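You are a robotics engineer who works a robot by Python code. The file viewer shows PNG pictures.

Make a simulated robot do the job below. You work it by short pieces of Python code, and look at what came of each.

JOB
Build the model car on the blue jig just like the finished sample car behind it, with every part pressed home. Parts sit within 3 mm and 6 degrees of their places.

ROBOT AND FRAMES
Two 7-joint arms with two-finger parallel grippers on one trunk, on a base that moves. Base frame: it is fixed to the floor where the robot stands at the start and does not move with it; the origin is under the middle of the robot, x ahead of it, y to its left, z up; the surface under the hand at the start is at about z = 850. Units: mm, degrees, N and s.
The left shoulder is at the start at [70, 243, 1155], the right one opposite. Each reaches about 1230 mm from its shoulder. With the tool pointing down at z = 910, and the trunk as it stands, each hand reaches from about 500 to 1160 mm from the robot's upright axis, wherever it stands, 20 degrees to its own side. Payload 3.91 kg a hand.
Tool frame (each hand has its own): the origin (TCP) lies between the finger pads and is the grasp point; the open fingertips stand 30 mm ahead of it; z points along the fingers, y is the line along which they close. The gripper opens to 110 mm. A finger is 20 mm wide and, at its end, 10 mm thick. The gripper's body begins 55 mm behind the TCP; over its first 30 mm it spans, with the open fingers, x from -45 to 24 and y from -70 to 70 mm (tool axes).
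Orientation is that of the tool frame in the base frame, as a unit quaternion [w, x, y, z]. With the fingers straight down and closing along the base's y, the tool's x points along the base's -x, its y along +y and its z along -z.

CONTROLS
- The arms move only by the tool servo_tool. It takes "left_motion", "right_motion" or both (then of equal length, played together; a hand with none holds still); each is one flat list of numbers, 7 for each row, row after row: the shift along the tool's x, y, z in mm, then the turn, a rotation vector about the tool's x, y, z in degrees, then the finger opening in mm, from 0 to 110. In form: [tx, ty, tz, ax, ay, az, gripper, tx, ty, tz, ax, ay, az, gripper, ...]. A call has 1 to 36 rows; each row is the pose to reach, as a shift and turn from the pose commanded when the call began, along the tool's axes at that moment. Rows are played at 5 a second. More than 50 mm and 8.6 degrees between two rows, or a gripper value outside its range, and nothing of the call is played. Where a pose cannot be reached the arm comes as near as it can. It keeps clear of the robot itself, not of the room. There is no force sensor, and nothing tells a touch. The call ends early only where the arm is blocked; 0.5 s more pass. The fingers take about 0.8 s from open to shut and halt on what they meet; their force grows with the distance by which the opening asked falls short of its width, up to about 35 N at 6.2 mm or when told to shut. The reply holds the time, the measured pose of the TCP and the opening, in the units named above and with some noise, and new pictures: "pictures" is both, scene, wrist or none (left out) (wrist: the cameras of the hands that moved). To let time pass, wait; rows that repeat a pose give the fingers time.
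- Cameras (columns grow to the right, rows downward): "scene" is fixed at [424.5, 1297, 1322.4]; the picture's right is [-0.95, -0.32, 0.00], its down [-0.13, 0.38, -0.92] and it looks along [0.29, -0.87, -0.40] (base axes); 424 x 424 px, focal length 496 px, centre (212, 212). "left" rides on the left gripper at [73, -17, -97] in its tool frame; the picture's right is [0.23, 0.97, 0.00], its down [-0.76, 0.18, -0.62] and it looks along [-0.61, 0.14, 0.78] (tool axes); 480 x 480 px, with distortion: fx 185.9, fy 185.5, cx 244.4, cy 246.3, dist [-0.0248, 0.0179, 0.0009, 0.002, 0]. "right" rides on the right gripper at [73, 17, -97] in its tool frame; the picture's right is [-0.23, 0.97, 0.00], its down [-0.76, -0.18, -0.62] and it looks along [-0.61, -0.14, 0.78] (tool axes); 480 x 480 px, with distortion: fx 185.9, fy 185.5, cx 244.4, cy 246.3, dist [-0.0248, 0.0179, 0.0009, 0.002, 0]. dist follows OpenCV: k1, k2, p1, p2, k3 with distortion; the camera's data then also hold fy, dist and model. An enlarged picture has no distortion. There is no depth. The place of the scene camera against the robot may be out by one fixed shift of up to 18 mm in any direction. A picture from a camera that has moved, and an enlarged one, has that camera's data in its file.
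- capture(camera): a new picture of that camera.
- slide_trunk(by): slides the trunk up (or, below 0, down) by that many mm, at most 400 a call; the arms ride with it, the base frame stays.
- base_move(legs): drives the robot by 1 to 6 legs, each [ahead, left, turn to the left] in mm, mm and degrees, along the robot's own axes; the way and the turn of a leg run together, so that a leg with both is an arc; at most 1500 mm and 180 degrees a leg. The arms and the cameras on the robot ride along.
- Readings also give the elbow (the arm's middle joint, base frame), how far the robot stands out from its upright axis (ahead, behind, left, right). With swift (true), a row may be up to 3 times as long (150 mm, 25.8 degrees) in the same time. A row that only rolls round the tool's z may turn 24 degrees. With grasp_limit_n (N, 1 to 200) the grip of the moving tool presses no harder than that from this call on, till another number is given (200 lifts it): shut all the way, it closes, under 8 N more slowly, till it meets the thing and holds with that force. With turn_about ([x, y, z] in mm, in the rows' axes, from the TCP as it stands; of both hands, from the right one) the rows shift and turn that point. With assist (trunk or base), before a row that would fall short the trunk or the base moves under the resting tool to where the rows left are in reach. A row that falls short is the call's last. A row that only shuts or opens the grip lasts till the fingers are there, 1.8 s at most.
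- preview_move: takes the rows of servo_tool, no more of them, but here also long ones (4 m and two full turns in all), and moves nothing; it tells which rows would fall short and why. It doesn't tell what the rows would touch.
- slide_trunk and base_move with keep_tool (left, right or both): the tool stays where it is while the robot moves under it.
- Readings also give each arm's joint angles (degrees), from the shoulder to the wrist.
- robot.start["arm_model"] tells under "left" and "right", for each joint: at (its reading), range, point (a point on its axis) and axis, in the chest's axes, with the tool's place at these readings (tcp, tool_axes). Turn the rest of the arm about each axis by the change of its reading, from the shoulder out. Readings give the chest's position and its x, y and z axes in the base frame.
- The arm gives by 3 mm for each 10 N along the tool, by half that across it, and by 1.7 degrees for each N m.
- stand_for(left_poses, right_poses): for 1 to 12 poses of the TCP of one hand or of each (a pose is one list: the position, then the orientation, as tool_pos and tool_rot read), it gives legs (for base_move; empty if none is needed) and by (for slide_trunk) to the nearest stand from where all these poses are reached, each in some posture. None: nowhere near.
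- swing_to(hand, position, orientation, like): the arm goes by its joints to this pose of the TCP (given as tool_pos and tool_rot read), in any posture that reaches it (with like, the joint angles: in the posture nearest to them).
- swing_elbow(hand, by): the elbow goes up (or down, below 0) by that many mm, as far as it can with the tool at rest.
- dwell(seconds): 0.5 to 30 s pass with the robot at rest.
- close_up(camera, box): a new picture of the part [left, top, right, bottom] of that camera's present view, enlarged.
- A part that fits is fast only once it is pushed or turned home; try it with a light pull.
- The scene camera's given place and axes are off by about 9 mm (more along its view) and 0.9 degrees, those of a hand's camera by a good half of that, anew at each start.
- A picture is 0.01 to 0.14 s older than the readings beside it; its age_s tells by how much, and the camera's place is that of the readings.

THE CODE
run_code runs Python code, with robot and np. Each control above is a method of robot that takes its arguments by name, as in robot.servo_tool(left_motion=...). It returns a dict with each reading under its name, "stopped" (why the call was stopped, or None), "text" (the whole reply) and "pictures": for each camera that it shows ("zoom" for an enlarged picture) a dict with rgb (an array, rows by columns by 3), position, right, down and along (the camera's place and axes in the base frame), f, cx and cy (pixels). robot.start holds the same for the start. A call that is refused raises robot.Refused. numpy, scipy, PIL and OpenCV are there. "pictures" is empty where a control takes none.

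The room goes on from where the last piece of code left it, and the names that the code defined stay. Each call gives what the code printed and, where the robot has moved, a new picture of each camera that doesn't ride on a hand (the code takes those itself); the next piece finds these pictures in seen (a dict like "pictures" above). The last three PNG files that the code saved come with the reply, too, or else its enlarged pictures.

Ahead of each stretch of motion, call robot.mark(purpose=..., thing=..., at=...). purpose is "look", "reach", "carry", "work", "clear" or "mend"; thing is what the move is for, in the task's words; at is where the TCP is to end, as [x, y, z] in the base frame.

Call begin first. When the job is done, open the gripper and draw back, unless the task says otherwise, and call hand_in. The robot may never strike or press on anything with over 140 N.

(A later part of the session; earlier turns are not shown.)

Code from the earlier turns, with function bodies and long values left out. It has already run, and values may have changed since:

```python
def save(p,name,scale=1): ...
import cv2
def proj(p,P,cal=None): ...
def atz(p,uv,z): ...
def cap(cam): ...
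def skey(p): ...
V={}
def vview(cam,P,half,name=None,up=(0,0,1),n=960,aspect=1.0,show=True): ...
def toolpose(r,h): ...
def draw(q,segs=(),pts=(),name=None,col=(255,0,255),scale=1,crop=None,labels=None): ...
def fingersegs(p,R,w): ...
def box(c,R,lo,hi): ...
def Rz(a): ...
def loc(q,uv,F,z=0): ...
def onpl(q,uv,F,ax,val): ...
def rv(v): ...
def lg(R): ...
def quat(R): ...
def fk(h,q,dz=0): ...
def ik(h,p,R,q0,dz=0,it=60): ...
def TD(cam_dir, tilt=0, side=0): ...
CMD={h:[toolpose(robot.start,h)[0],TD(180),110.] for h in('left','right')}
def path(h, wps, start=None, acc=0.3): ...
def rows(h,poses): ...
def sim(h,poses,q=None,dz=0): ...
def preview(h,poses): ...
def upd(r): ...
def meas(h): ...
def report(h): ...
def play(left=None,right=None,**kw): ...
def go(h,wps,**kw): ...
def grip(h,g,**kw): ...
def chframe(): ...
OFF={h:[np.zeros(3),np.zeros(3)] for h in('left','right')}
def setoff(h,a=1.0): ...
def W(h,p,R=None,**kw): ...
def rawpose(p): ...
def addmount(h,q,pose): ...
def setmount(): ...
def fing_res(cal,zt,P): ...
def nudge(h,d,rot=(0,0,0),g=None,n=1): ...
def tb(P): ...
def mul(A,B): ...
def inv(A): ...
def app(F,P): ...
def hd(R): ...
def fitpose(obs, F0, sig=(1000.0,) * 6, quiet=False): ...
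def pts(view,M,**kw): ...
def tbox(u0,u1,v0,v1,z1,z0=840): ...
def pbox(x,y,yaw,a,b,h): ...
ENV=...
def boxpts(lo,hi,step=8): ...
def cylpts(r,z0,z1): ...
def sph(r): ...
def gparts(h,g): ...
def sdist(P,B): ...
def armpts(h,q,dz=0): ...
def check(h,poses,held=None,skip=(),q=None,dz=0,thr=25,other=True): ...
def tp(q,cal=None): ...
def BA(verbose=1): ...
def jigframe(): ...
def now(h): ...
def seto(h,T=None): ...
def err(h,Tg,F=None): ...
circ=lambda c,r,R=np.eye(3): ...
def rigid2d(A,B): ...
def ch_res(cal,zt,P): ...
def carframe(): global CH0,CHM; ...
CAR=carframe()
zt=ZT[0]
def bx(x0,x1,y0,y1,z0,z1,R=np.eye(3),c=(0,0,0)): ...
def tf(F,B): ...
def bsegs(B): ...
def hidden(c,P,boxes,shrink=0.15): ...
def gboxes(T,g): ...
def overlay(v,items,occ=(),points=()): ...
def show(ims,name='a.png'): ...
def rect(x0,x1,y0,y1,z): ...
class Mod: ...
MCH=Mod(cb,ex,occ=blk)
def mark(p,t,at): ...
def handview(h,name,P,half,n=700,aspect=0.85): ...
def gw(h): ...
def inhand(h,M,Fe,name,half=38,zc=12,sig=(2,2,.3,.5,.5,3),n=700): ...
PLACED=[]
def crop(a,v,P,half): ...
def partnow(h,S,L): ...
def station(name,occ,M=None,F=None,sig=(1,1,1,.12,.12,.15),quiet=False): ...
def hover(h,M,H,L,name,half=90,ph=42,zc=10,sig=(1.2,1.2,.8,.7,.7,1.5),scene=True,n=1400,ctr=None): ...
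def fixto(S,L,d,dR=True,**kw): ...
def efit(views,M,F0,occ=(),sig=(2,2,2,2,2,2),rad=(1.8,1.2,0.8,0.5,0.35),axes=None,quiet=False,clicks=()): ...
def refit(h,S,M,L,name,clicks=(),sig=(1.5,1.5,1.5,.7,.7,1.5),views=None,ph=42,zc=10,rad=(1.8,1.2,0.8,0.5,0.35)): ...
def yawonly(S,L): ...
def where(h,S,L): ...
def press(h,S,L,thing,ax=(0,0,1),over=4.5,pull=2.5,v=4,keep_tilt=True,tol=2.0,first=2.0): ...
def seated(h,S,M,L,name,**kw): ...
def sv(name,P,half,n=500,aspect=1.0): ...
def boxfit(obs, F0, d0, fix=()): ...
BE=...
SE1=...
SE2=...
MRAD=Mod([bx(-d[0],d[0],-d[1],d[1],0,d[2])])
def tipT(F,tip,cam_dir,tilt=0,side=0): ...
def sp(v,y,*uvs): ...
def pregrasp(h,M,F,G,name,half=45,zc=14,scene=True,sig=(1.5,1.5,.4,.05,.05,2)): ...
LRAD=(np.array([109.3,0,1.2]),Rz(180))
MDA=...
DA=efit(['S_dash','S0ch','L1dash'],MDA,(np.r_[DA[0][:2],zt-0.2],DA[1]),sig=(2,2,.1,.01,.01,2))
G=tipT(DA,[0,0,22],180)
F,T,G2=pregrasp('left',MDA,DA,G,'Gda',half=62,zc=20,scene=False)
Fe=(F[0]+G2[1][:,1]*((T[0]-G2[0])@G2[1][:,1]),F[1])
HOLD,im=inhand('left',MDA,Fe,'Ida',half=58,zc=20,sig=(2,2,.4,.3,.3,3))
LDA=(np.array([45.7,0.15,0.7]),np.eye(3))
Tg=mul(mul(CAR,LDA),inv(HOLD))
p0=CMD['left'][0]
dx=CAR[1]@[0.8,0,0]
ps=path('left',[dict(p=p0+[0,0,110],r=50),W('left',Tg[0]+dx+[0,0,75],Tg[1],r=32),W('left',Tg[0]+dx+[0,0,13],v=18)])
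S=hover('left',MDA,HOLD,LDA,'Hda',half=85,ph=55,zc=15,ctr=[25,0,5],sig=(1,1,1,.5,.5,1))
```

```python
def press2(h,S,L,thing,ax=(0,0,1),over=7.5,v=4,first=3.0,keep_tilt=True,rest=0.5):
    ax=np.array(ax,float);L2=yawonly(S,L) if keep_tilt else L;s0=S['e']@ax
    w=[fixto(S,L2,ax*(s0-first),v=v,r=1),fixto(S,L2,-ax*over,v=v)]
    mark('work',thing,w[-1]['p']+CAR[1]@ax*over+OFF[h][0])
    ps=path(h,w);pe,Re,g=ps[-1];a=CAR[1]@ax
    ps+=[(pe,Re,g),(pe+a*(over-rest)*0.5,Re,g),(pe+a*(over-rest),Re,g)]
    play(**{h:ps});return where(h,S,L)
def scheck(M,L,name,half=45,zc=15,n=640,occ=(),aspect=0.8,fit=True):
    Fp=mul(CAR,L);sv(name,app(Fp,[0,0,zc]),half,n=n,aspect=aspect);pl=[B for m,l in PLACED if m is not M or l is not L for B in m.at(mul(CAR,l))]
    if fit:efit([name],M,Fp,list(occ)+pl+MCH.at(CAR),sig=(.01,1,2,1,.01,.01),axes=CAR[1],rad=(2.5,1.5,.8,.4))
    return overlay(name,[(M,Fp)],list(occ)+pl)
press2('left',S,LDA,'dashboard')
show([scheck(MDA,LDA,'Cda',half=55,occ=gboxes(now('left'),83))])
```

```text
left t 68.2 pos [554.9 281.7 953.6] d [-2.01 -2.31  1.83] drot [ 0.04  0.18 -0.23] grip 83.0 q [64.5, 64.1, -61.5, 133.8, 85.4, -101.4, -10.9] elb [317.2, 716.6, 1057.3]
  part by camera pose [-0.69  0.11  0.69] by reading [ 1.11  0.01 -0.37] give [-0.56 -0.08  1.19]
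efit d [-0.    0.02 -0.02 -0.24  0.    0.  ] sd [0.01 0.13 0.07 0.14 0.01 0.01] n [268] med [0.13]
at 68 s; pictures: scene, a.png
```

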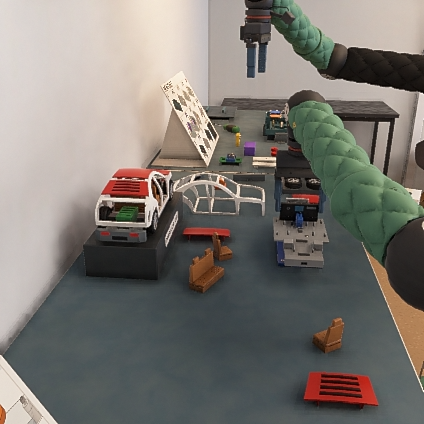

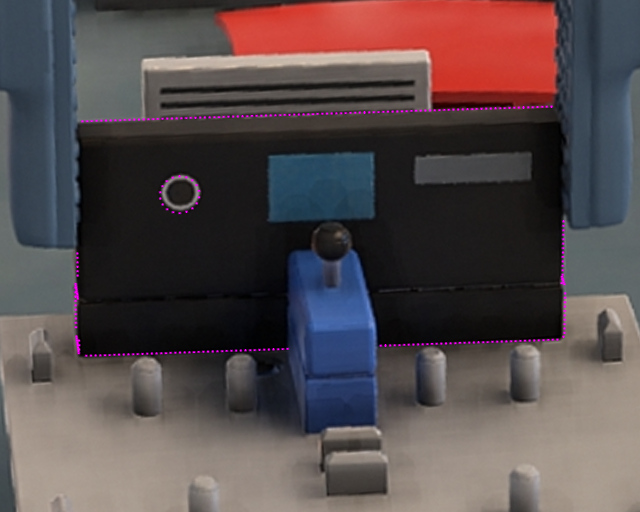

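```python
PLACED.append((MDA,LDA));ENV['dashP']=tf(CAR,bx(40.5,51,-42,42,0,41))
def hstation(h,name,ctr,half=85,extra=(),n=1300):
    T=now(h);handview(h,name,app(CAR,ctr),half,n=n,aspect=0.9)
    occ=gboxes(T,gw(h))+[(c,R,hh+1.5) for m,l in PLACED for c,R,hh in m.at(mul(CAR,l))]+list(extra)
    station(name,occ);return tp(V[name])
hstation('left','Kda',[25,0,5])
ring=lambda r:np.array([[0,r*np.cos(a),r*np.sin(a)] for a in np.linspace(0,2*np.pi,37)])
MR=Mod([],extra=[ring(3.25),ring(2.45)],lines=[])
sv('Kdas',app(CAR,[40.7,24.5,30]),12,n=300)
Fh=efit(['Kda','Kdas'],MR,mul(CAR,(np.array([40.7,24.5,30.2]),np.eye(3))),sig=(.7,1,1,.01,.01,.01),axes=CAR[1],rad=(.5,.35,.25));HOLE=app(inv(CAR),Fh[0]);print('hole',HOLE)
im=crop(overlay('Kda',[(MR,Fh)]),'Kda',Fh[0],12);show([cv2.resize(im,None,fx=1.7,fy=1.7,interpolation=cv2.INTER_CUBIC),overlay('Kdas',[(MR,Fh)])],'b.png')
def seatmod(w,heads,lean=7.5,xb=-11.2):
    back=bx(-3.0,3.0,-w+0.7,w-0.7,0,31,R=rv([0,-lean,0]),c=(xb,0,16))
    oc=[bx(-15.2,15.2,-w,w,9.6,15.3),bx(-4.2,4.2,-w+0.8,w-0.8,-1,32,R=rv([0,-lean,0]),c=(xb,0,16))]+[bx(xb-7.6,xb-1.2,y-8,y+8,47,57.5) for y in heads]
    return Mod([bx(-15,15,-w,w,0,9.6)],occ=oc,extra=[[(x,y,0),(x,y,9.6)] for x in(-15,15) for y in(-w,w)])
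MSE=seatmod(16,[0]);MBE=seatmod(40,[-22,22],lean=0,xb=-10.8)
SE2=efit(['Sse2','L0se2'],MSE,SE2,sig=(2,2,.3,.01,.01,2));SE1=efit(['Sse1','L0se1'],MSE,SE1,sig=(2,2,.3,.01,.01,2));BE=efit(['Sbe','L0be'],MBE,BE,sig=(2,2,.3,.01,.01,2))
show([overlay('Sse2',[(MSE,SE2)])[100:600,100:500],overlay('Sse1',[(MSE,SE1)])[100:600,150:550],overlay('Sbe',[(MBE,BE)])[200:,200:750]])
LS1=(np.array([11.1,-24.05,0.7]),np.eye(3));LS2=(np.array([11.1,23.85,0.7]),np.eye(3));LBE=(np.array([-36.8,-0.1,0.7]),np.eye(3))
p0,R0c,_=CMD['left']
for nm,Fs,L_,M_,tip,g_ in(('seat2',SE2,LS2,MSE,[-13,0,25],44),('seat1',SE1,LS1,MSE,[-13,0,25],44),('bench',BE,LBE,MBE,[-10,0,22],94)):
  for cd in(180,0):
    G=tipT(Fs,tip,cd);print(nm,cd)
    ps=path('left',[dict(p=p0+[0,0,65],r=35),W('left',G[0]+[0,0,75],G[1],g=g_,r=40),W('left',G[0],v=22)],start=(p0,R0c,92))
    q=check('left',ps,skip=(nm,'dashP','shift','chassis','chplate','jigb','table'))
    Tg=mul(mul(CAR,L_),mul(inv(Fs),G))
    ps2=path('left',[dict(p=ps[-1][0]+[0,0,115],r=50),W('left',Tg[0]+[0,0,75],Tg[1],r=32),W('left',Tg[0],v=18)],start=(ps[-1][0],ps[-1][1],g_-13))
    check('left',ps2,app(mul(inv(G),Fs),M_.pts()),skip=(nm,'chassis','chplate','jigb','table'),q=q)
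```

```text
efit d [-0.55  0.05  0.78 -0.01  0.   -0.03] sd [0.14 0.06 0.15 0.11 0.1  0.07] n [429] med [0.06]
efit d [-0.5  -0.11  0.16  0.   -0.   -0.  ] sd [0.1  0.06 0.09 0.01 0.01 0.01] n [72, 72] med [0.05, 0.05]
hole [40.2  24.39 30.36]
efit d [-0.   -0.42 -0.84 -0.    0.   -0.65] sd [0.05 0.07 0.08 0.01 0.01 0.25] n [117, 117] med [0.07, 0.0]
efit d [ 0.16 -0.54 -0.75 -0.   -0.   -0.82] sd [0.08 0.08 0.1  0.01 0.01 0.27] n [117, 117] med [0.08, 0.04]
efit d [ 0.1  -0.21 -0.46 -0.    0.   -0.1 ] sd [0.08 0.09 0.11 0.01 0.01 0.12] n [178, 181] med [0.01, 0.02]
seat2 180
left 17 rows; ik err 0.1 q end [ 56. 107. -71. 124.  91. -74. -25.] {}
left 18 rows; ik err 0.2 q end [  60.   68.  -57.  130.   85. -100.  -19.] {'fing-shift': (-4.1, 17), 'held-shift': (1.8, 15), 'held-dashP': (14.2, 17)}
seat2 0
left 26 rows; ik err 93.4 q end [ -24.  147.  -40.  130.   79.   -5. -172.] {}
left 18 rows; ik err 114.0 q end [ -31.  147.    7.  138.   82.  -32. -172.] {'fing-shift': (-4.1, 17), 'held-shift': (1.8, 15), 'held-dashP': (14.2, 17)}
seat1 180
left 16 rows; ik err 0.3 q end [ 63.  65. -63. 110.  80. -95. -97.] {}
left 17 rows; ik err 0.3 q end [ 63.  71. -61. 136.  86. -98. -15.] {'fing-shift': (-4.1, 16), 'held-shift': (2.0, 14), 'held-dashP': (14.2, 16)}
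seat1 0
left 23 rows; ik err 0.3 q end [ 61.  65. -61. 110.  80. -96.  83.] {}
left 17 rows; ik err 0.3 q end [ 61.  71. -59. 136.  86. -99. 165.] {'fing-shift': (-4.1, 16), 'held-shift': (2.0, 14), 'held-dashP': (14.2, 16)}
bench 180
left 23 rows; ik err 0.3 q end [  61.   72.  -62.  105.   82.  -92. -161.] {'cam-sample': (-3.0, 20), 'fing-seat1': (24.2, 22)}
left 24 rows; ik err 0.3 q end [ 62.  76. -61. 133.  87. -96. -22.] {'cam-sample': (-3.0, 0)}
bench 0
left 17 rows; ik err 0.2 q end [ 60.  72. -61. 105.  82. -93.  19.] {'fing-seat1': (24.2, 16)}
left 24 rows; ik err 0.3 q end [ 61.  76. -60. 133.  86. -96. 158.] {}
at 68 s; pictures: b.png, a.png
```

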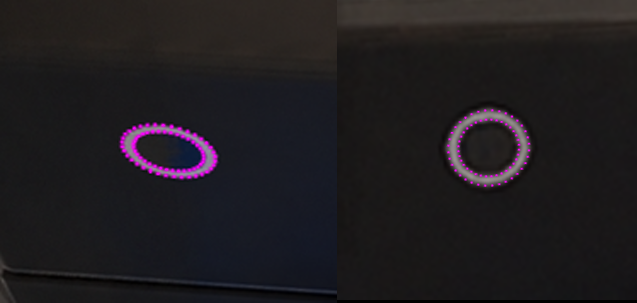

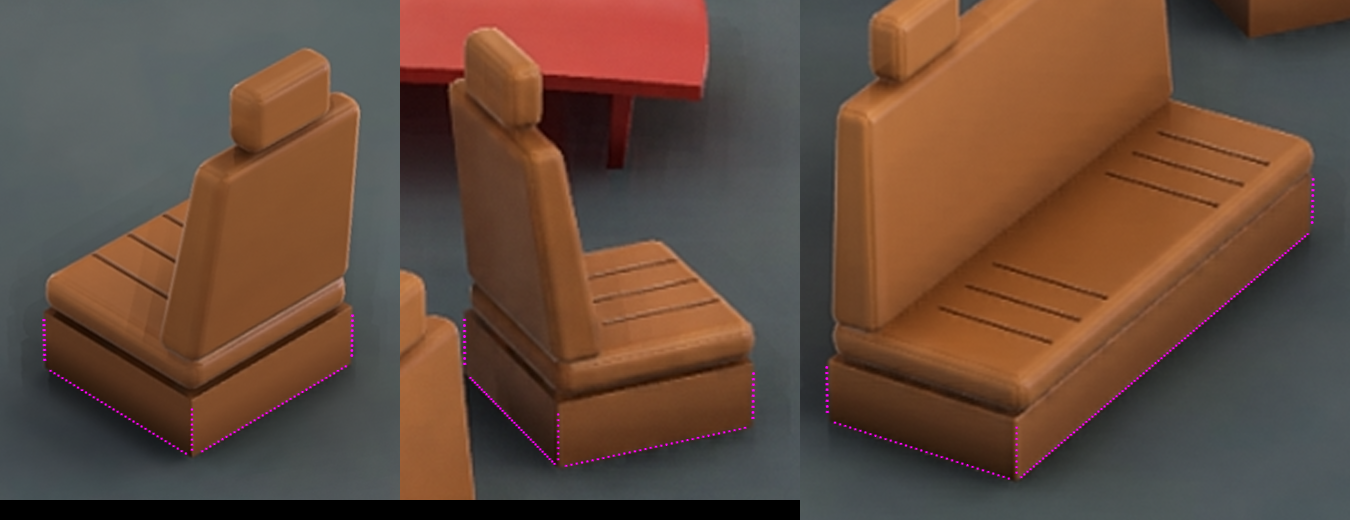

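```python
zt=849.8;ENV['shift']=tf(CAR,bx(4,38,-6,6,0,20));ENV['knob']=tf(CAR,bx(17.5,24.5,-3.4,3.4,19,31.5))
mark('clear','dashboard',CMD['left'][0]);grip('left',93)
G=tipT(SE2,[-13,0,25],180);p0=CMD['left'][0]
OFF['left']=[np.array([-2.2,-1.4,1.0]),np.zeros(3)]
ps=path('left',[dict(p=p0+[0,0,65],r=35),W('left',G[0]+[0,0,75],G[1],g=44,r=40),W('left',G[0],v=22)])
print(preview('left',ps));check('left',ps,skip=('seat2',))
mark('reach','front seat',G[0]);play(left=ps)
F,T,G2=pregrasp('left',MSE,SE2,G,'Gs2',half=45,zc=25)
```

```text
left t 69.7 pos [555.5 282.  953.2] d [-1.41 -2.01  1.43] drot [ 0.04  0.18 -0.14] grip 92.8 q [64.3, 64.1, -61.6, 133.8, 85.2, -101.3, -10.9] elb [318.9, 716.3, 1055.8]
every row is in reach
left 17 rows; ik err 0.1 q end [ 56. 107. -71. 124.  90. -73. -25.] {'fing-table': (23.3, 16), 'fing-chassis': (18.6, 0), 'fing-chplate': (20.9, 0), 'fing-dashP': (4.2, 0)}
left t 73.5 pos [440.1 652.9 904. ] d [ 0.05 -2.52  0.45] drot [-0.28  0.23  0.04] grip 43.9 q [57.7, 107.8, -71.8, 124.9, 90.4, -74.1, -24.3] elb [-36.8, 767.6, 1234.2]
efit d [ 0.38 -1.44  0.07 -0.    0.   -0.21] sd [0.22 0.06 0.38 0.05 0.05 0.31] n [161] med [0.0]
tool - grasp in tool axes [0.29 0.24 0.37] rot [ 0.39  0.24 -0.17]
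at 74 s; pictures: scene, a.png
```

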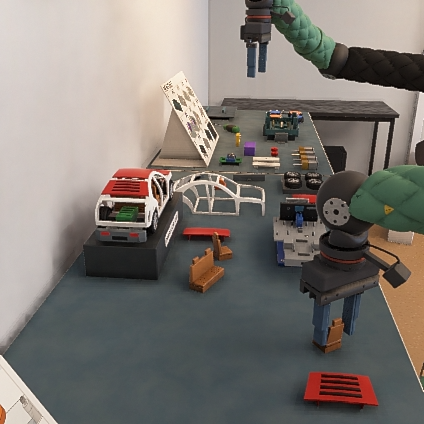

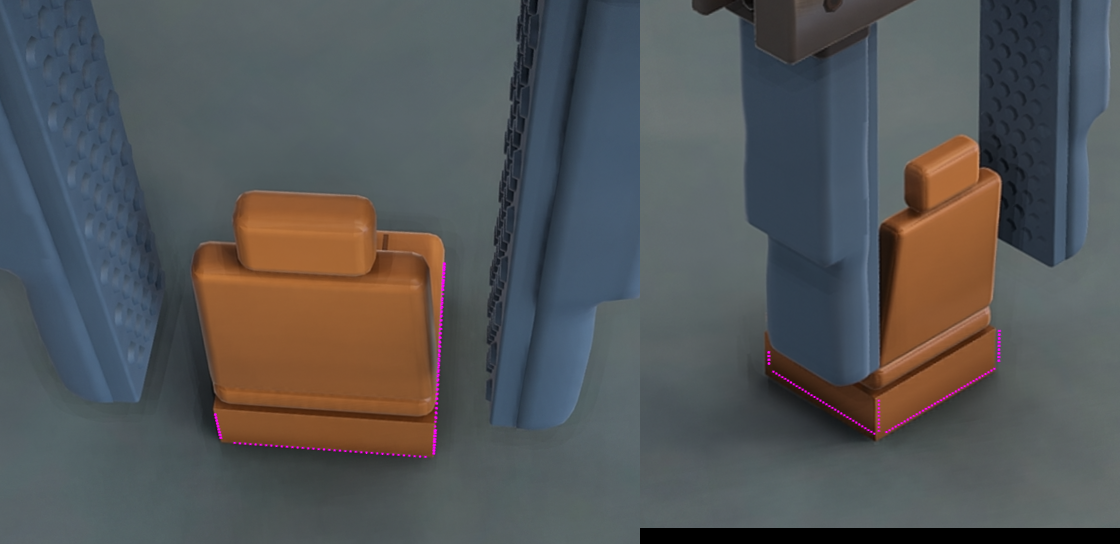

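```python
grip('left',0)
Fe=(F[0]+G2[1][:,1]*((T[0]-G2[0])@G2[1][:,1]),F[1])
HOLD,im=inhand('left',MSE,Fe,'Is2',half=38,zc=20,sig=(2,2,.4,1,1,3));show([im],'b.png')
Tg=mul(mul(CAR,LS2),inv(HOLD));del ENV['seat2']
OFF['left']=[np.array([-2.3,-1.3,1.3]),np.zeros(3)]
p0=CMD['left'][0];dx=CAR[1]@[0,1.5,0]
ps=path('left',[dict(p=p0+[0,0,120],r=50),W('left',Tg[0]+dx+[0,0,72],Tg[1],r=30),W('left',Tg[0]+dx+[0,0,13],v=18)])
check('left',ps,app(HOLD,MSE.pts()))
mark('carry','front seat',Tg[0]);play(left=ps)
S=hover('left',MSE,HOLD,LS2,'Hs2',half=85,ph=42,zc=18,ctr=[0,5,5],sig=(1,1,1,1,1,1))
```

```text
left t 74.6 pos [439.  652.2 905.2] d [-1.05 -3.22  1.65] drot [-0.04 -0.11  0.04] grip 29.4 q [57.7, 108.0, -71.8, 125.1, 90.3, -73.6, -24.3] elb [-35.3, 766.9, 1234.1]
efit d [ 0.31  0.48  0.07 -0.23  0.02  0.85] sd [0.24 0.2  0.37 0.89 0.99 0.61] n [73] med [0.0]
hold [-13.94  -0.26  54.89] axes [  -1.15 -179.91   -0.46]
left 17 rows; ik err 0.3 q end [  62.   69.  -58.  130.   86. -101.  -20.] {'held-table': (8.0, 0), 'held-jigb': (13.0, 16), 'fing-chassis': (24.5, 16), 'held-chassis': (-0.3, 16), 'held-chplate': (3.7, 16), 'fing-shift': (20.2, 16), 'held-shift': (3.3, 16), 'held-dashP': (14.2, 16), 'fing-knob': (16.5, 16), 'held-knob': (6.0, 16)}
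left t 78.4 pos [569.1 334.7 970.3] d [-1.9  -1.85  1.75] drot [-0.29  0.11 -0.12] grip 29.4 q [61.9, 68.9, -57.0, 131.5, 86.3, -100.9, -18.8] elb [277.1, 736.5, 1069.2]
efit d [-0.4   0.39 -0.15 -0.01 -0.   -0.01] sd [0.07 0.07 0.18 0.11 0.11 0.07] n [490] med [0.06]
efit d [-0.   -0.21 -0.07 -0.88 -0.01  0.03] sd [0.1  0.08 0.26 0.46 0.93 0.26] n [73, 133] med [0.05, 0.07]
PART err in car frame [ 0.13  0.75 12.28] rot [-0.96 -0.07 -0.11] | off [-2.7  -1.46  0.63] hold [-13.94  -0.46  54.96]
at 78 s; pictures: scene, b.png, a.png
```

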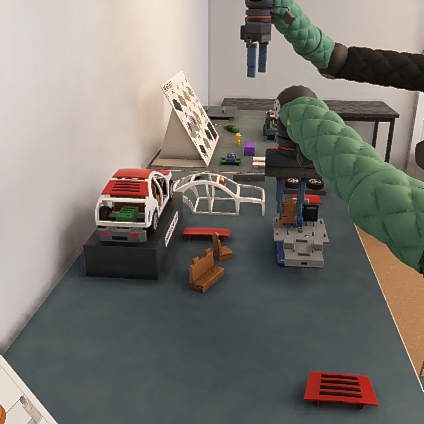

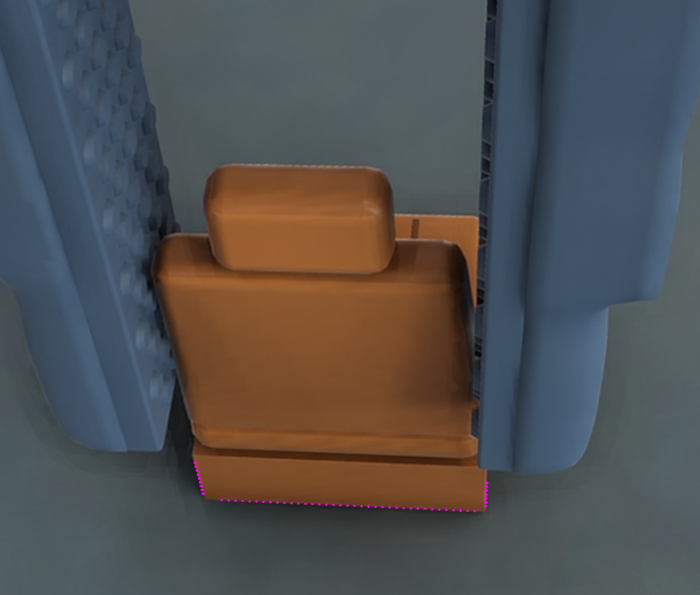

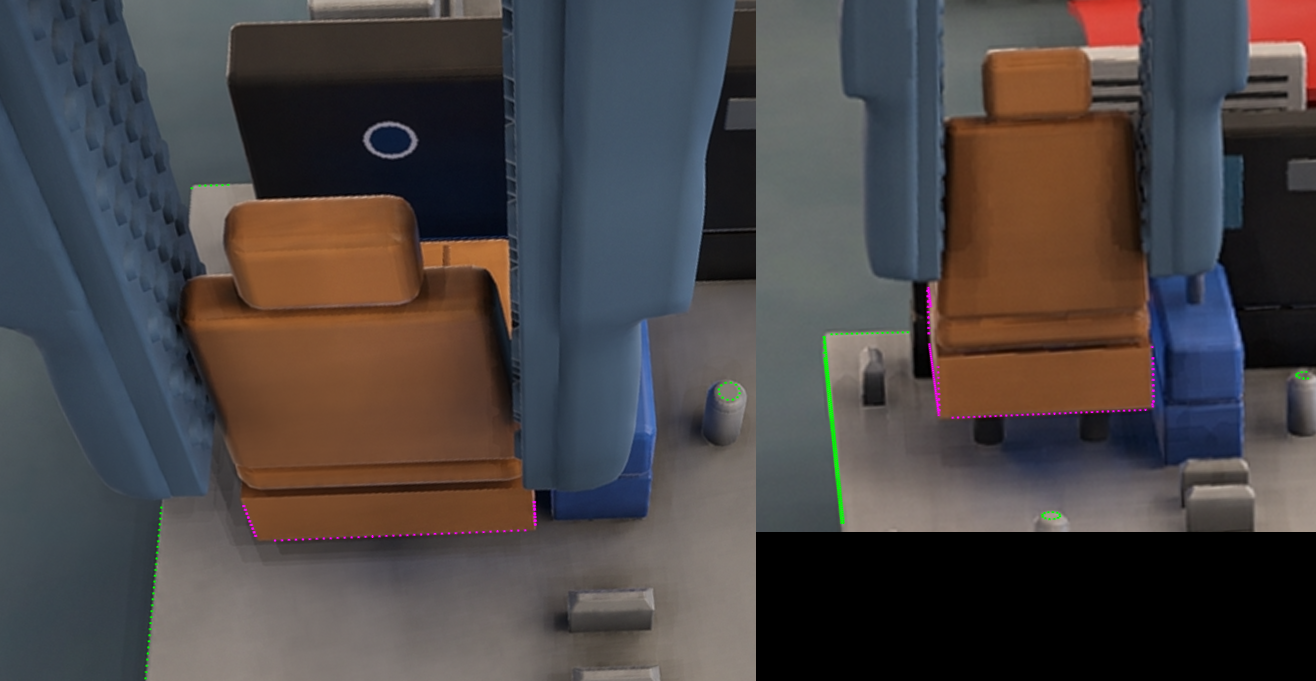

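```python
press2('left',S,LS2,'front seat',keep_tilt=False,first=2.0)
S2=hover('left',MSE,S['H'],LS2,'Cs2',half=85,ph=40,zc=22,ctr=[0,5,5],sig=(1,1,1,1,1,1))
```

```text
left t 80.4 pos [567.4 334.9 956.8] d [-1.92 -1.34  1.01] drot [-0.03 -0.14 -0.3 ] grip 29.4 q [60.7, 69.2, -57.4, 132.1, 84.1, -99.7, -18.8] elb [275.2, 739.3, 1069.3]
  part by camera pose [-0.71  0.29 -0.55] by reading [ 0.06  0.95 -0.12] give [-0.72  0.19 -0.05]
efit d [-0.57 -0.31 -0.11 -0.01 -0.02  0.02] sd [0.07 0.07 0.17 0.11 0.11 0.08] n [481] med [0.06]
efit d [ 0.02 -0.14  0.01 -0.54 -0.13 -0.43] sd [0.1  0.08 0.26 0.45 0.94 0.27] n [73, 129] med [0.01, 0.09]
PART err in car frame [-0.12  0.46 -0.42] rot [-0.41 -0.12 -0.5 ] | off [-2.24 -1.24  0.7 ] hold [-13.96  -0.61  54.95]
at 80 s; pictures: scene, a.png
```

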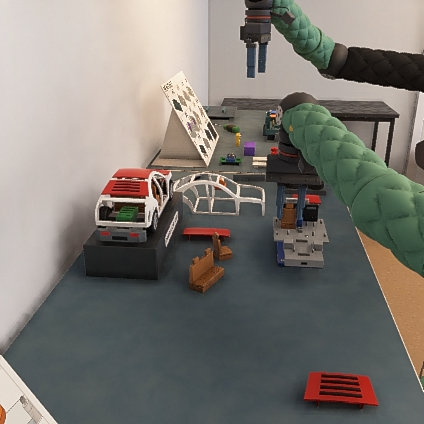

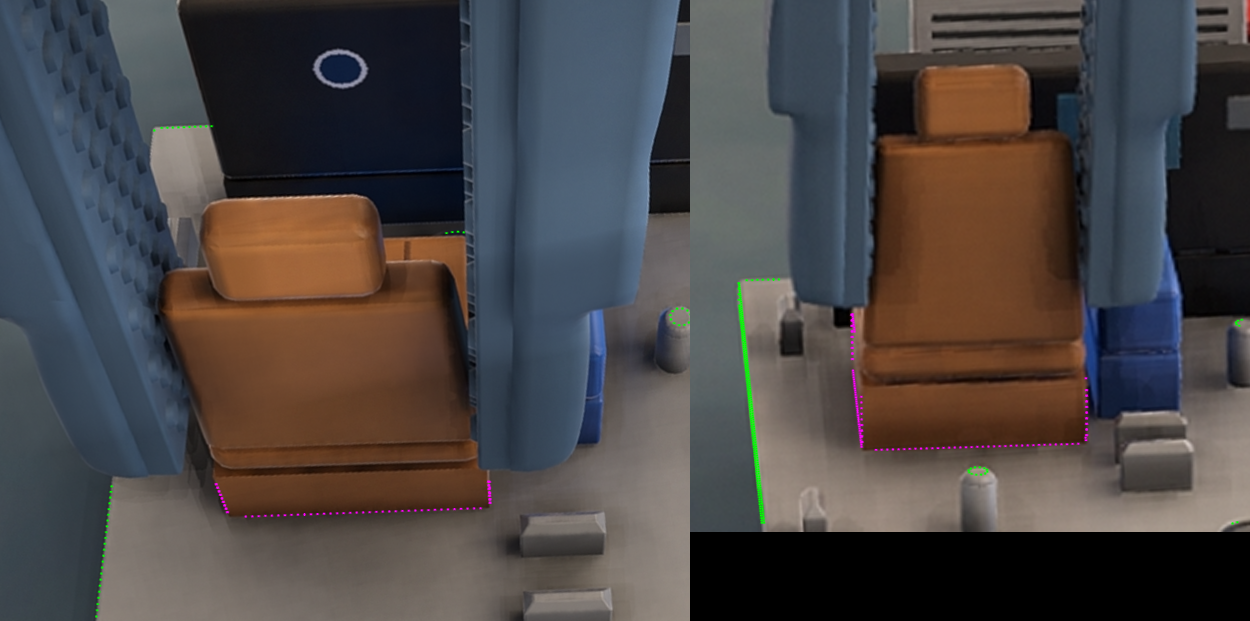

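```python
LS2=(np.array([11.0,24.1,0.3]),np.eye(3));LS1=(np.array([11.0,-24.05,0.3]),np.eye(3));LBE=(np.array([-36.8,-0.1,0.3]),np.eye(3))
PLACED.append((MSE,LS2));ENV['s2P']=tf(CAR,bx(-4,26,8,40,0,16));ENV['s2B']=tf(CAR,bx(-8,3.5,8.5,39.5,15,58))
mark('clear','front seat',CMD['left'][0]);grip('left',37)
G=tipT(SE1,[-13,0,25],180);p0=CMD['left'][0]
OFF['left']=[np.array([-2.0,-1.0,0.9]),np.zeros(3)]
ps=path('left',[dict(p=p0+[0,0,75],r=35),W('left',G[0]+[0,0,75],G[1],g=44,r=35),W('left',G[0],v=22)])
check('left',ps,skip=('seat1',),thr=40)
mark('reach','front seat',G[0]);play(left=ps)
F,T,G2=pregrasp('left',MSE,SE1,G,'Gs1',half=45,zc=25,scene=False)
```

```text
left t 81.1 pos [567.  334.8 956.4] d [-2.32 -1.44  0.61] drot [-0.14  0.1  -0.23] grip 37.5 q [60.6, 69.2, -57.4, 132.2, 84.1, -99.6, -18.8] elb [275.3, 738.1, 1066.7]
left 16 rows; ik err 0.3 q end [ 60.  65. -60. 110.  79. -96. -97.] {'fing-table': (23.3, 15), 'cam-sample': (33.5, 13), 'fing-jigb': (33.5, 0), 'fing-bench': (27.2, 15), 'fing-chassis': (20.2, 0), 'fing-chplate': (24.2, 0), 'fing-shift': (14.2, 0), 'fing-dashP': (33.5, 0), 'fing-knob': (11.3, 0), 'fing-s2P': (18.5, 0), 'fing-s2B': (2.2, 1)}
left t 84.7 pos [702.  417.5 905.1] d [-1.18 -2.05  1.36] drot [0.   0.   0.28] grip 43.4 q [61.5, 65.8, -60.8, 111.6, 80.1, -96.4, -95.7] elb [302.8, 722.9, 1050.2]
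efit d [ 1.    1.13  0.05  0.    0.   -0.01] sd [0.21 0.06 0.37 0.05 0.05 0.31] n [161] med [0.0]
tool - grasp in tool axes [ 0.25 -0.69  1.34] rot [-0.07  0.04 -0.13]
at 85 s; pictures: scene, a.png
```

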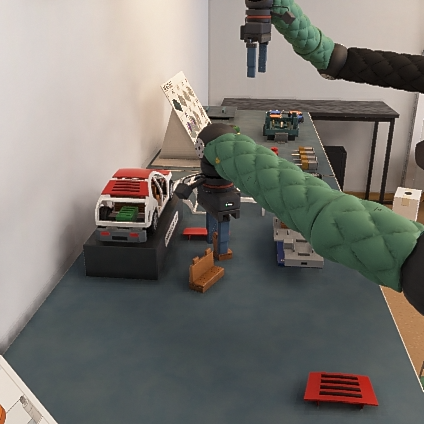

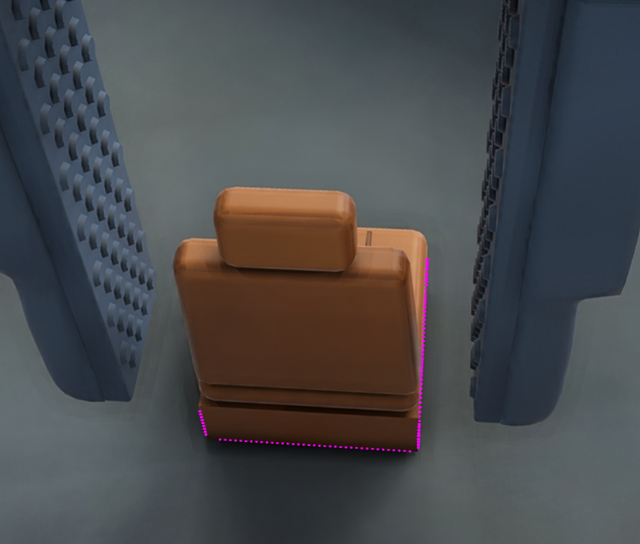

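```python
vview('left',[755,327,862],70,'Lhood1',n=900,aspect=0.7)
grip('left',0)
Fe=(F[0]+G2[1][:,1]*((T[0]-G2[0])@G2[1][:,1]),F[1])
HOLD,im=inhand('left',MSE,Fe,'Is1',half=38,zc=20,sig=(2,2,.4,1,1,3))
Tg=mul(mul(CAR,LS1),inv(HOLD));del ENV['seat1']
OFF['left']=[np.array([-2.4,-1.3,0.8]),np.zeros(3)]
p0=CMD['left'][0];dx=CAR[1]@[0,-1.2,0]
ps=path('left',[dict(p=p0+[0,0,128],r=45),W('left',Tg[0]+dx+[0,0,78],Tg[1],r=18),W('left',Tg[0]+dx+[0,0,13],v=18)])
check('left',ps,app(HOLD,MSE.pts()))
```

```text
left t 85.7 pos [702.1 417.1 905.5] d [-1.08 -2.45  1.76] drot [-0.12  0.32  0.14] grip 29.4 q [61.6, 65.7, -60.7, 111.5, 80.3, -96.6, -95.8] elb [301.3, 721.6, 1047.6]
efit d [ 0.12  0.03  0.04  0.09  0.04 -0.18] sd [0.24 0.19 0.37 0.84 0.99 0.59] n [78] med [0.0]
hold [-13.32   0.39  54.4 ] axes [   0.51 -179.72    0.18]
left 18 rows; ik err 0.3 q end [ 62.  72. -58. 136.  88. -99. -15.] {'held-table': (7.7, 0), 'held-jigb': (12.6, 17), 'fing-chassis': (23.6, 17), 'held-chassis': (-0.7, 17), 'held-chplate': (3.3, 17), 'fing-shift': (19.4, 17), 'held-shift': (3.2, 17), 'held-dashP': (14.3, 17), 'fing-knob': (15.9, 17), 'held-knob': (5.8, 16), 'held-s2P': (17.2, 17), 'fing-s2B': (19.7, 17), 'held-s2B': (17.7, 14)}
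at 86 s; pictures: scene, Lhood1.png
```

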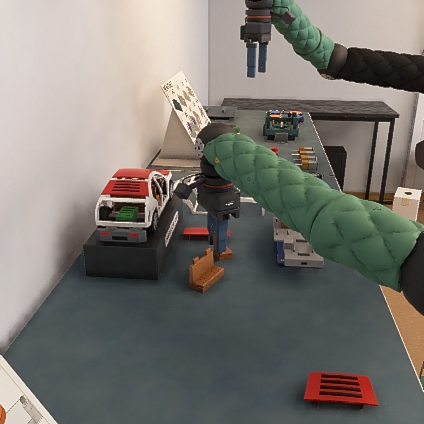

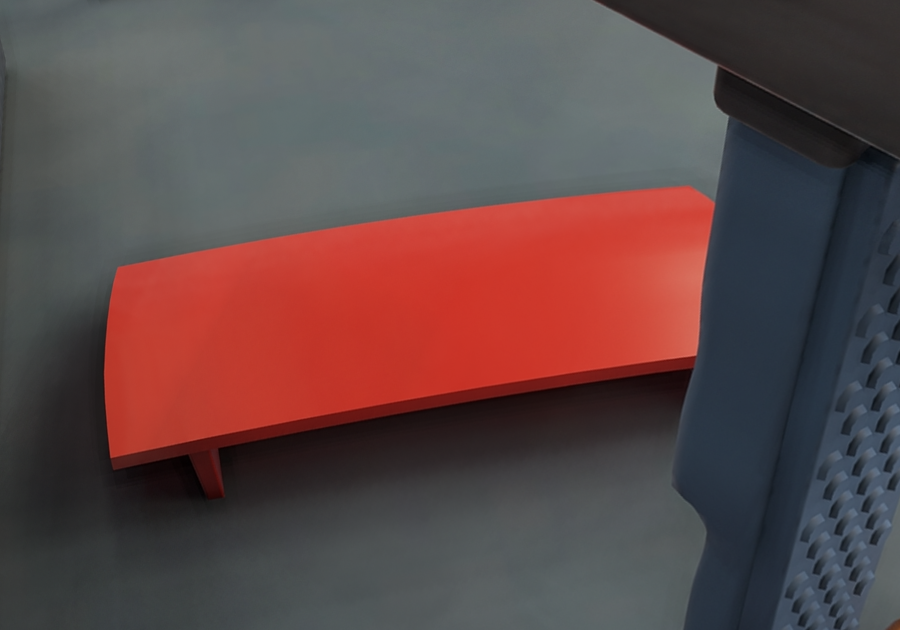

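```python
mark('carry','front seat',Tg[0]);play(left=ps)
S=hover('left',MSE,HOLD,LS1,'Hs1',half=85,ph=40,zc=18,ctr=[0,-5,5],sig=(1,1,1,1,1,1))
```

```text
left t 89.7 pos [520.5 323.4 969.1] d [-0.78 -1.66  0.99] drot [ 0.03  0.17 -0.28] grip 29.4 q [62.1, 71.3, -57.7, 137.6, 88.0, -99.9, -13.8] elb [258.4, 742.6, 1080.0]
efit d [ 0.59 -0.31 -0.31 -0.01  0.   -0.02] sd [0.07 0.07 0.2  0.12 0.11 0.07] n [427] med [0.06]
efit d [-0.32  0.34  0.41  0.98  0.06  0.29] sd [0.09 0.07 0.25 0.41 0.89 0.25] n [78, 111] med [0.01, 0.07]
PART err in car frame [ 0.31 -0.7  13.06] rot [ 1.    0.16 -0.08] | off [-2.03 -1.95  0.48] hold [-13.     0.73  53.99]
at 90 s; pictures: scene, a.png
```

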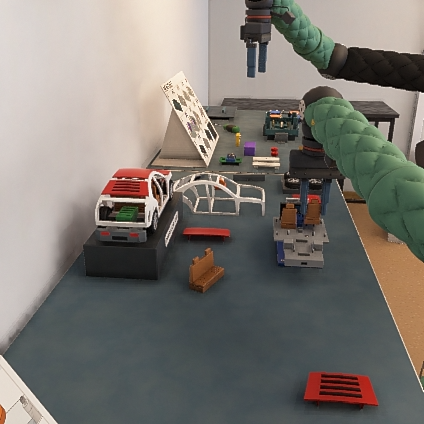

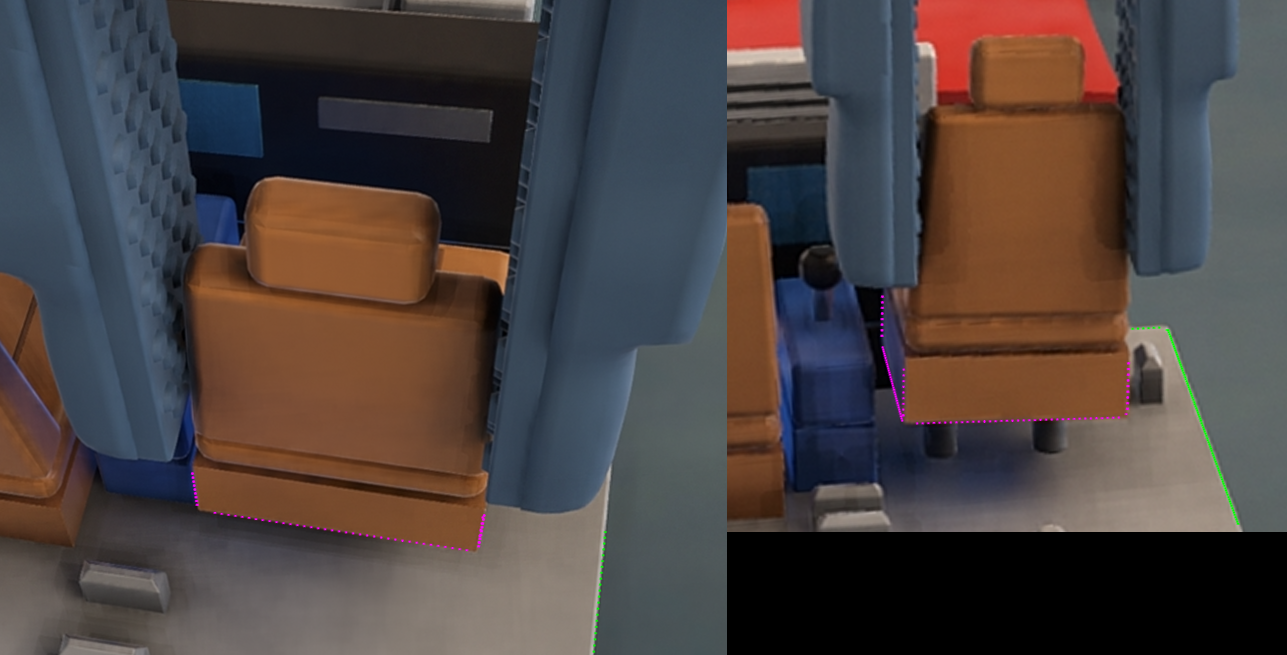

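```python
press2('left',S,LS1,'front seat',keep_tilt=False,first=2.2)
S2=hover('left',MSE,S['H'],LS1,'Cs1',half=85,ph=36,zc=22,ctr=[0,-5,5],sig=(1,1,1,1,1,1),n=1100)
```

```text
left t 91.8 pos [522.2 324.8 955.1] d [-0.58 -1.06  0.58] drot [-0.29  0.37  0.05] grip 29.4 q [60.8, 71.5, -58.1, 136.8, 87.8, -98.8, -14.3] elb [256.2, 746.7, 1074.7]
  part by camera pose [-0.37 -0.74  1.31] by reading [-0.27  1.29 -0.32] give [-0.59 -0.58  1.75]
efit d [ 0.18 -0.62  1.22  0.    0.02 -0.07] sd [0.07 0.07 0.18 0.11 0.11 0.08] n [409] med [0.07]
efit d [-0.01  0.04  0.1   0.23  0.07 -0.01] sd [0.1  0.11 0.25 0.44 0.9  0.35] n [76, 108] med [0.04, 0.03]
PART err in car frame [-0.53 -0.08  0.2 ] rot [-0.01 -0.19  0.33] | off [-2.17 -1.21  1.01] hold [-12.99   0.77  53.88]
at 92 s; pictures: scene, a.png
```

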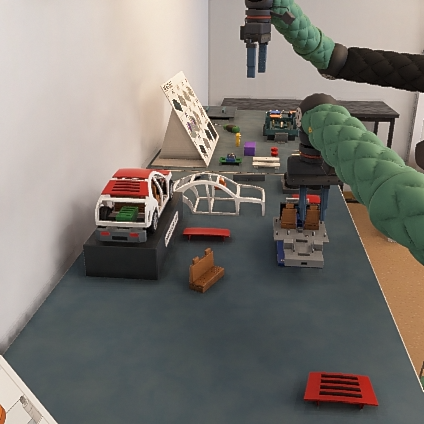

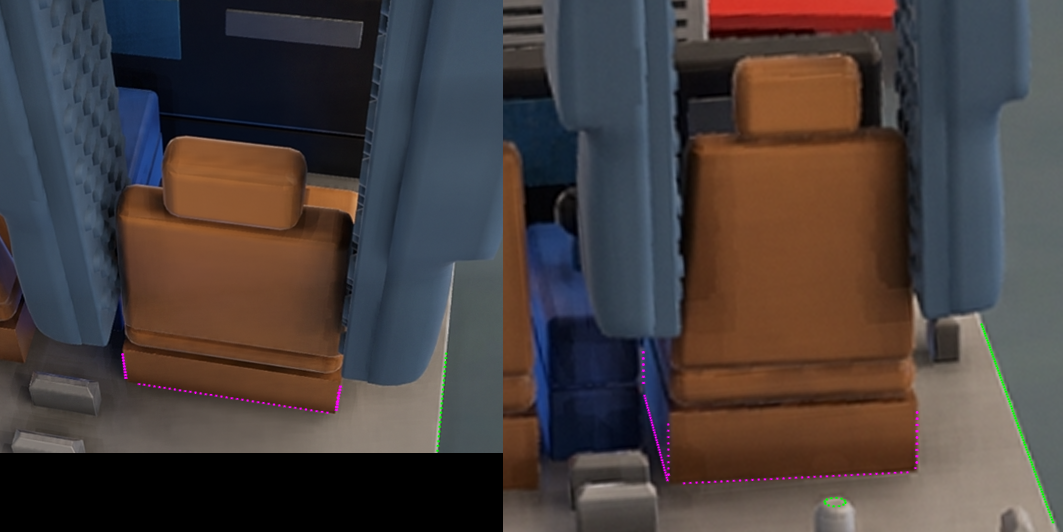

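```python
PLACED.append((MSE,LS1));ENV['s1P']=tf(CAR,bx(-4,26,-40,-8,0,16));ENV['s1B']=tf(CAR,bx(-8,3.5,-39.5,-8.5,15,58))
_vis=Mod.vis
def vis2(s,q,F,occ=()):return _vis(s,q,F,q.get('occ',occ))
Mod.vis=vis2
def carryview(old,new,h):
    q=dict(V[old])
    for k in('position','right','down','along'):q[k]=V[new][k]
    q['occ']=gboxes(tp(V[new]),gw(h));V[old+'_c']=q;return old+'_c'
def hover(h,M,H,L,name,half=90,ph=42,zc=10,sig=(1.2,1.2,.8,.7,.7,1.5),scene=True,n=1400,ctr=None,also=None):
    T=now(h);Fp=mul(T,H);P=app(Fp,[0,0,zc])
    handview(h,name,P if ctr is None else app(CAR,ctr),half,n=n,aspect=0.9)
    occ=gboxes(T,gw(h));pl=[B for m,l in PLACED for B in m.at(mul(CAR,l))]
    station(name,occ+[(c,R,hh+1.5) for c,R,hh in M.at(Fp)+pl])
    T=tp(V[name]);Fp=mul(T,H);occ=gboxes(T,gw(h));vs=[name]
    if also:vs.append(carryview(also,name,h))
    if scene: vview('scene',P,ph,name+'s',n=520,aspect=0.95,show=False)
    if scene==1:vs.append(name+'s')
    Fp=efit(vs,M,Fp,occ+pl+MCH.at(CAR),sig=sig,axes=CAR[1])
    Lp=mul(inv(CAR),Fp);e=Lp[0]-L[0];r=lg(Lp[1]@L[1].T)
    print('PART err in car frame',e,'rot',r,'| off',T[0]-CMD[h][0],'hold',mul(inv(T),Fp)[0])
    ims=[crop(overlay(name,[(M,Fp),(MCH,CAR)],occ+pl),name,P,ph)]
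    if scene:ims.append(overlay(name+'s',[(M,Fp),(MCH,CAR)],occ+pl))
    show(ims)
    return dict(e=e,r=r,H=mul(inv(T),Fp),T=T,Fp=Fp,Lp=Lp,c=(CMD[h][0].copy(),CMD[h][1].copy()))
mark('clear','front seat',CMD['left'][0]);grip('left',35.5)
G=tipT(BE,[-9,0,22],0);p0=CMD['left'][0]
OFF['left']=[np.array([-2.0,-1.0,0.5]),np.zeros(3)]
ps=path('left',[dict(p=p0+[0,0,70],r=25),W('left',G[0]+[0,0,75],G[1],g=94,r=35),W('left',G[0],v=22)])
check('left',ps,skip=('bench','chassis','chplate'),thr=30)
mark('reach','rear bench',G[0]);play(left=ps)
F,T,G2=pregrasp('left',MBE,BE,G,'Gbe',half=58,zc=22,scene=False)
```

```text
left t 92.7 pos [520.9 324.8 954.9] d [-1.88 -1.06  0.38] drot [ 0.06  0.08 -0.11] grip 35.6 q [60.8, 71.4, -58.2, 137.0, 87.3, -99.1, -14.1] elb [254.2, 744.2, 1074.5]
left 17 rows; ik err 0.3 q end [ 59.  71. -59. 105.  81. -93.  19.] {'fing-table': (20.6, 16), 'fing-shift': (12.6, 0), 'fing-knob': (10.7, 0), 'fing-s2P': (16.8, 0), 'fing-s2B': (-0.5, 0), 'fing-s1P': (16.9, 0), 'fing-s1B': (1.9, 0)}
left t 96.5 pos [698.1 519.4 902.5] d [-1.2  -0.86  1.07] drot [-0.2   0.25  0.07] grip 93.5 q [59.9, 72.5, -59.6, 107.1, 82.0, -93.6, 19.9] elb [246.8, 750.4, 1071.9]
efit d [-0.79  0.16 -0.13  0.    0.   -0.23] sd [0.15 0.27 0.38 0.05 0.05 0.12] n [134] med [0.0]
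tool - grasp in tool axes [-0.08  0.44  0.35] rot [ 0.19  0.2  -0.12]
at 97 s; pictures: scene, a.png
```

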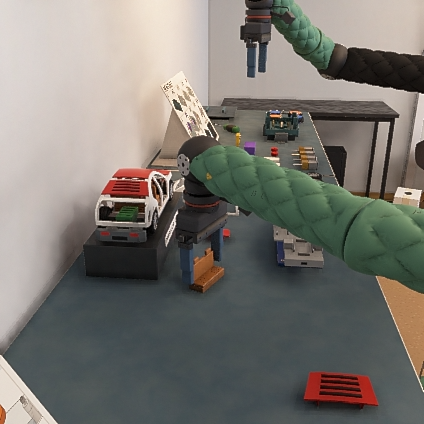

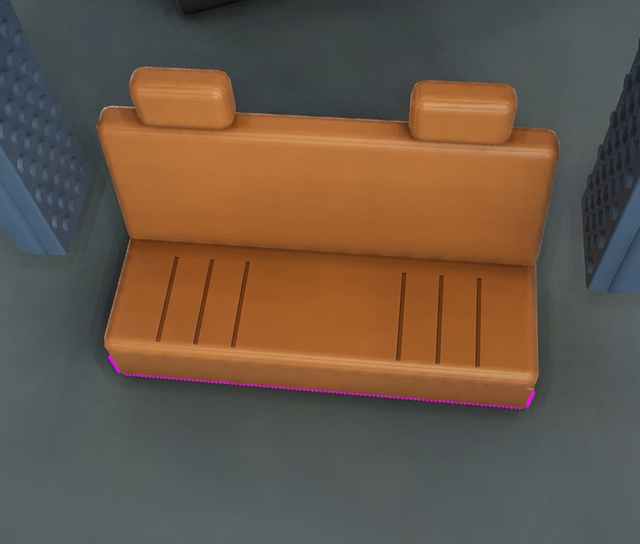

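```python
grip('left',0)
Fe=(F[0]+G2[1][:,1]*((T[0]-G2[0])@G2[1][:,1]),F[1])
HOLD,im=inhand('left',MBE,Fe,'Ibe',half=52,zc=15,sig=(2,2,.4,.5,.5,3),n=900)
Tg=mul(mul(CAR,LBE),inv(HOLD));del ENV['bench']
OFF['left']=[np.array([-2.2,-1.3,0.9]),np.zeros(3)]
p0=CMD['left'][0]
ps=path('left',[dict(p=p0+[0,0,120],r=50),W('left',Tg[0]+[0,0,75],Tg[1],r=20),W('left',Tg[0]+[0,0,13],v=18)])
check('left',ps,app(HOLD,MBE.pts()));pvw=preview('left',ps);print(pvw)
if pvw.startswith('every'):
    mark('carry','rear bench',Tg[0]);play(left=ps)
    S=hover('left',MBE,HOLD,LBE,'Hbe',half=95,ph=55,zc=18,ctr=[-15,0,5],sig=(1,1,1,1,.5,1),also='Ibe',n=1200)
```

```text
left t 97.6 pos [696.7 516.9 902.1] d [-2.6  -3.36  0.67] drot [ 0.1  -0.13  0.07] grip 77.9 q [59.8, 72.5, -59.6, 107.3, 81.6, -93.5, 20.1] elb [244.7, 748.2, 1071.5]
efit d [ 0.79  0.08 -0.16  0.07  0.01  0.17] sd [0.16 0.27 0.38 0.49 0.5  0.23] n [134] med [0.0]
hold [ 9.58  0.04 51.89] axes [-179.9    -0.08   -0.1 ]
left 24 rows; ik err 0.3 q end [ 61.  76. -58. 133.  88. -98. 158.] {'held-table': (8.3, 0), 'held-jigb': (12.6, 23), 'fing-chassis': (21.1, 23), 'held-chassis': (-0.7, 23), 'held-chplate': (3.3, 23), 'held-s2P': (17.8, 23), 'held-s2B': (13.6, 23), 'held-s1P': (17.8, 23), 'held-s1B': (13.6, 23)}
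every row is in reach
left t 102.8 pos [534.5 372.9 966.5] d [-2.02 -0.56  0.94] drot [ 0.06  0.08 -0.33] grip 0.2 q [61.4, 76.2, -57.7, 134.5, 87.9, -97.7, 158.7] elb [217.9, 760.4, 1093.4]
efit d [ 0.84 -0.43 -0.42  0.01  0.02 -0.03] sd [0.08 0.06 0.15 0.12 0.11 0.07] n [352] med [0.01]
efit d [ 0.66  1.26  1.63 -0.18  0.07  0.11] sd [0.1  0.15 0.13 0.7  0.49 0.29] n [0, 115, 70] med [0.01, 0.2]
PART err in car frame [-0.07  1.44 13.67] rot [-0.14  0.11 -0.24] | off [-2.15 -0.6  -0.05] hold [10.23 -1.22 50.25]
at 103 s; pictures: scene, a.png
```

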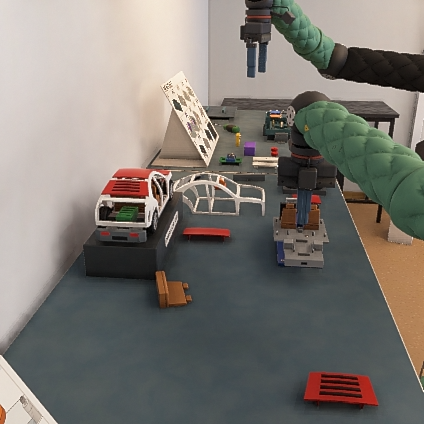

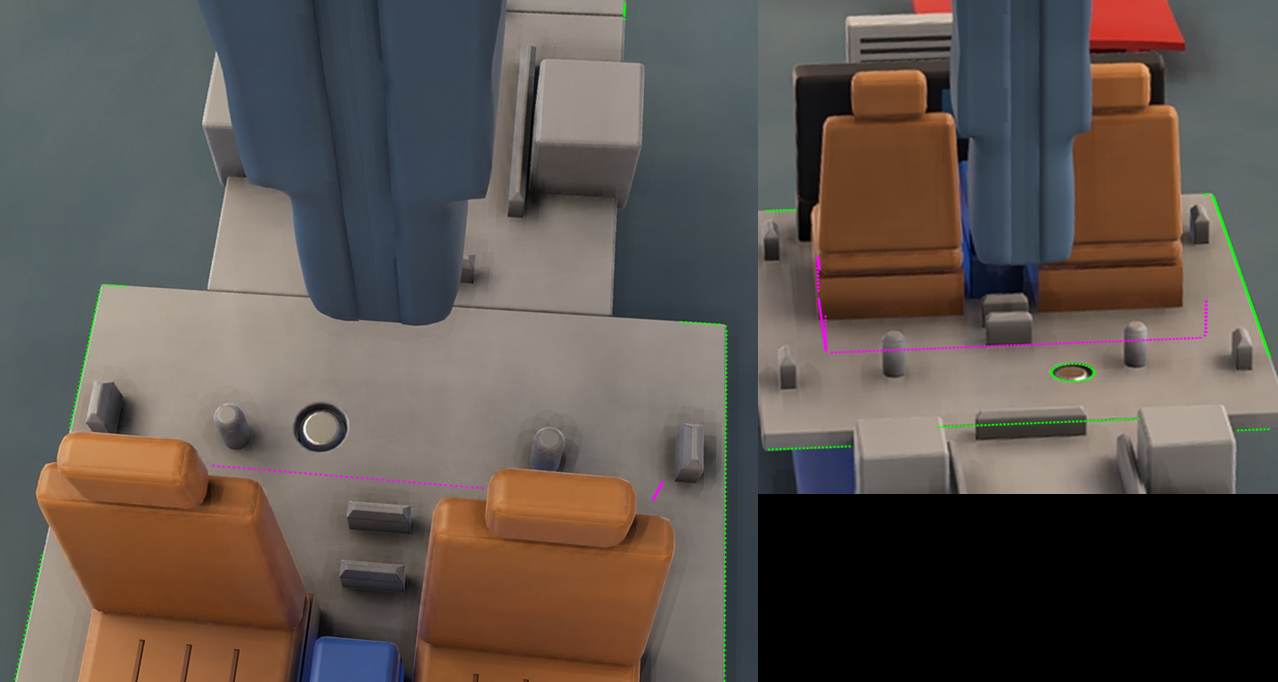

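```python
P=atz(seen['scene']|{'cam':'scene'},(172,293),862);print(P)
sv('Sbe2',P,65,n=900,aspect=0.8);save(V['Sbe2'],'a.png')
b=cap('left');save(b,'b.png',1.6);print(proj(b,P))
```

```text
[728.29 599.85 862.  ]
[ 67.83 271.44]
at 103 s; pictures: a.png, b.png
```

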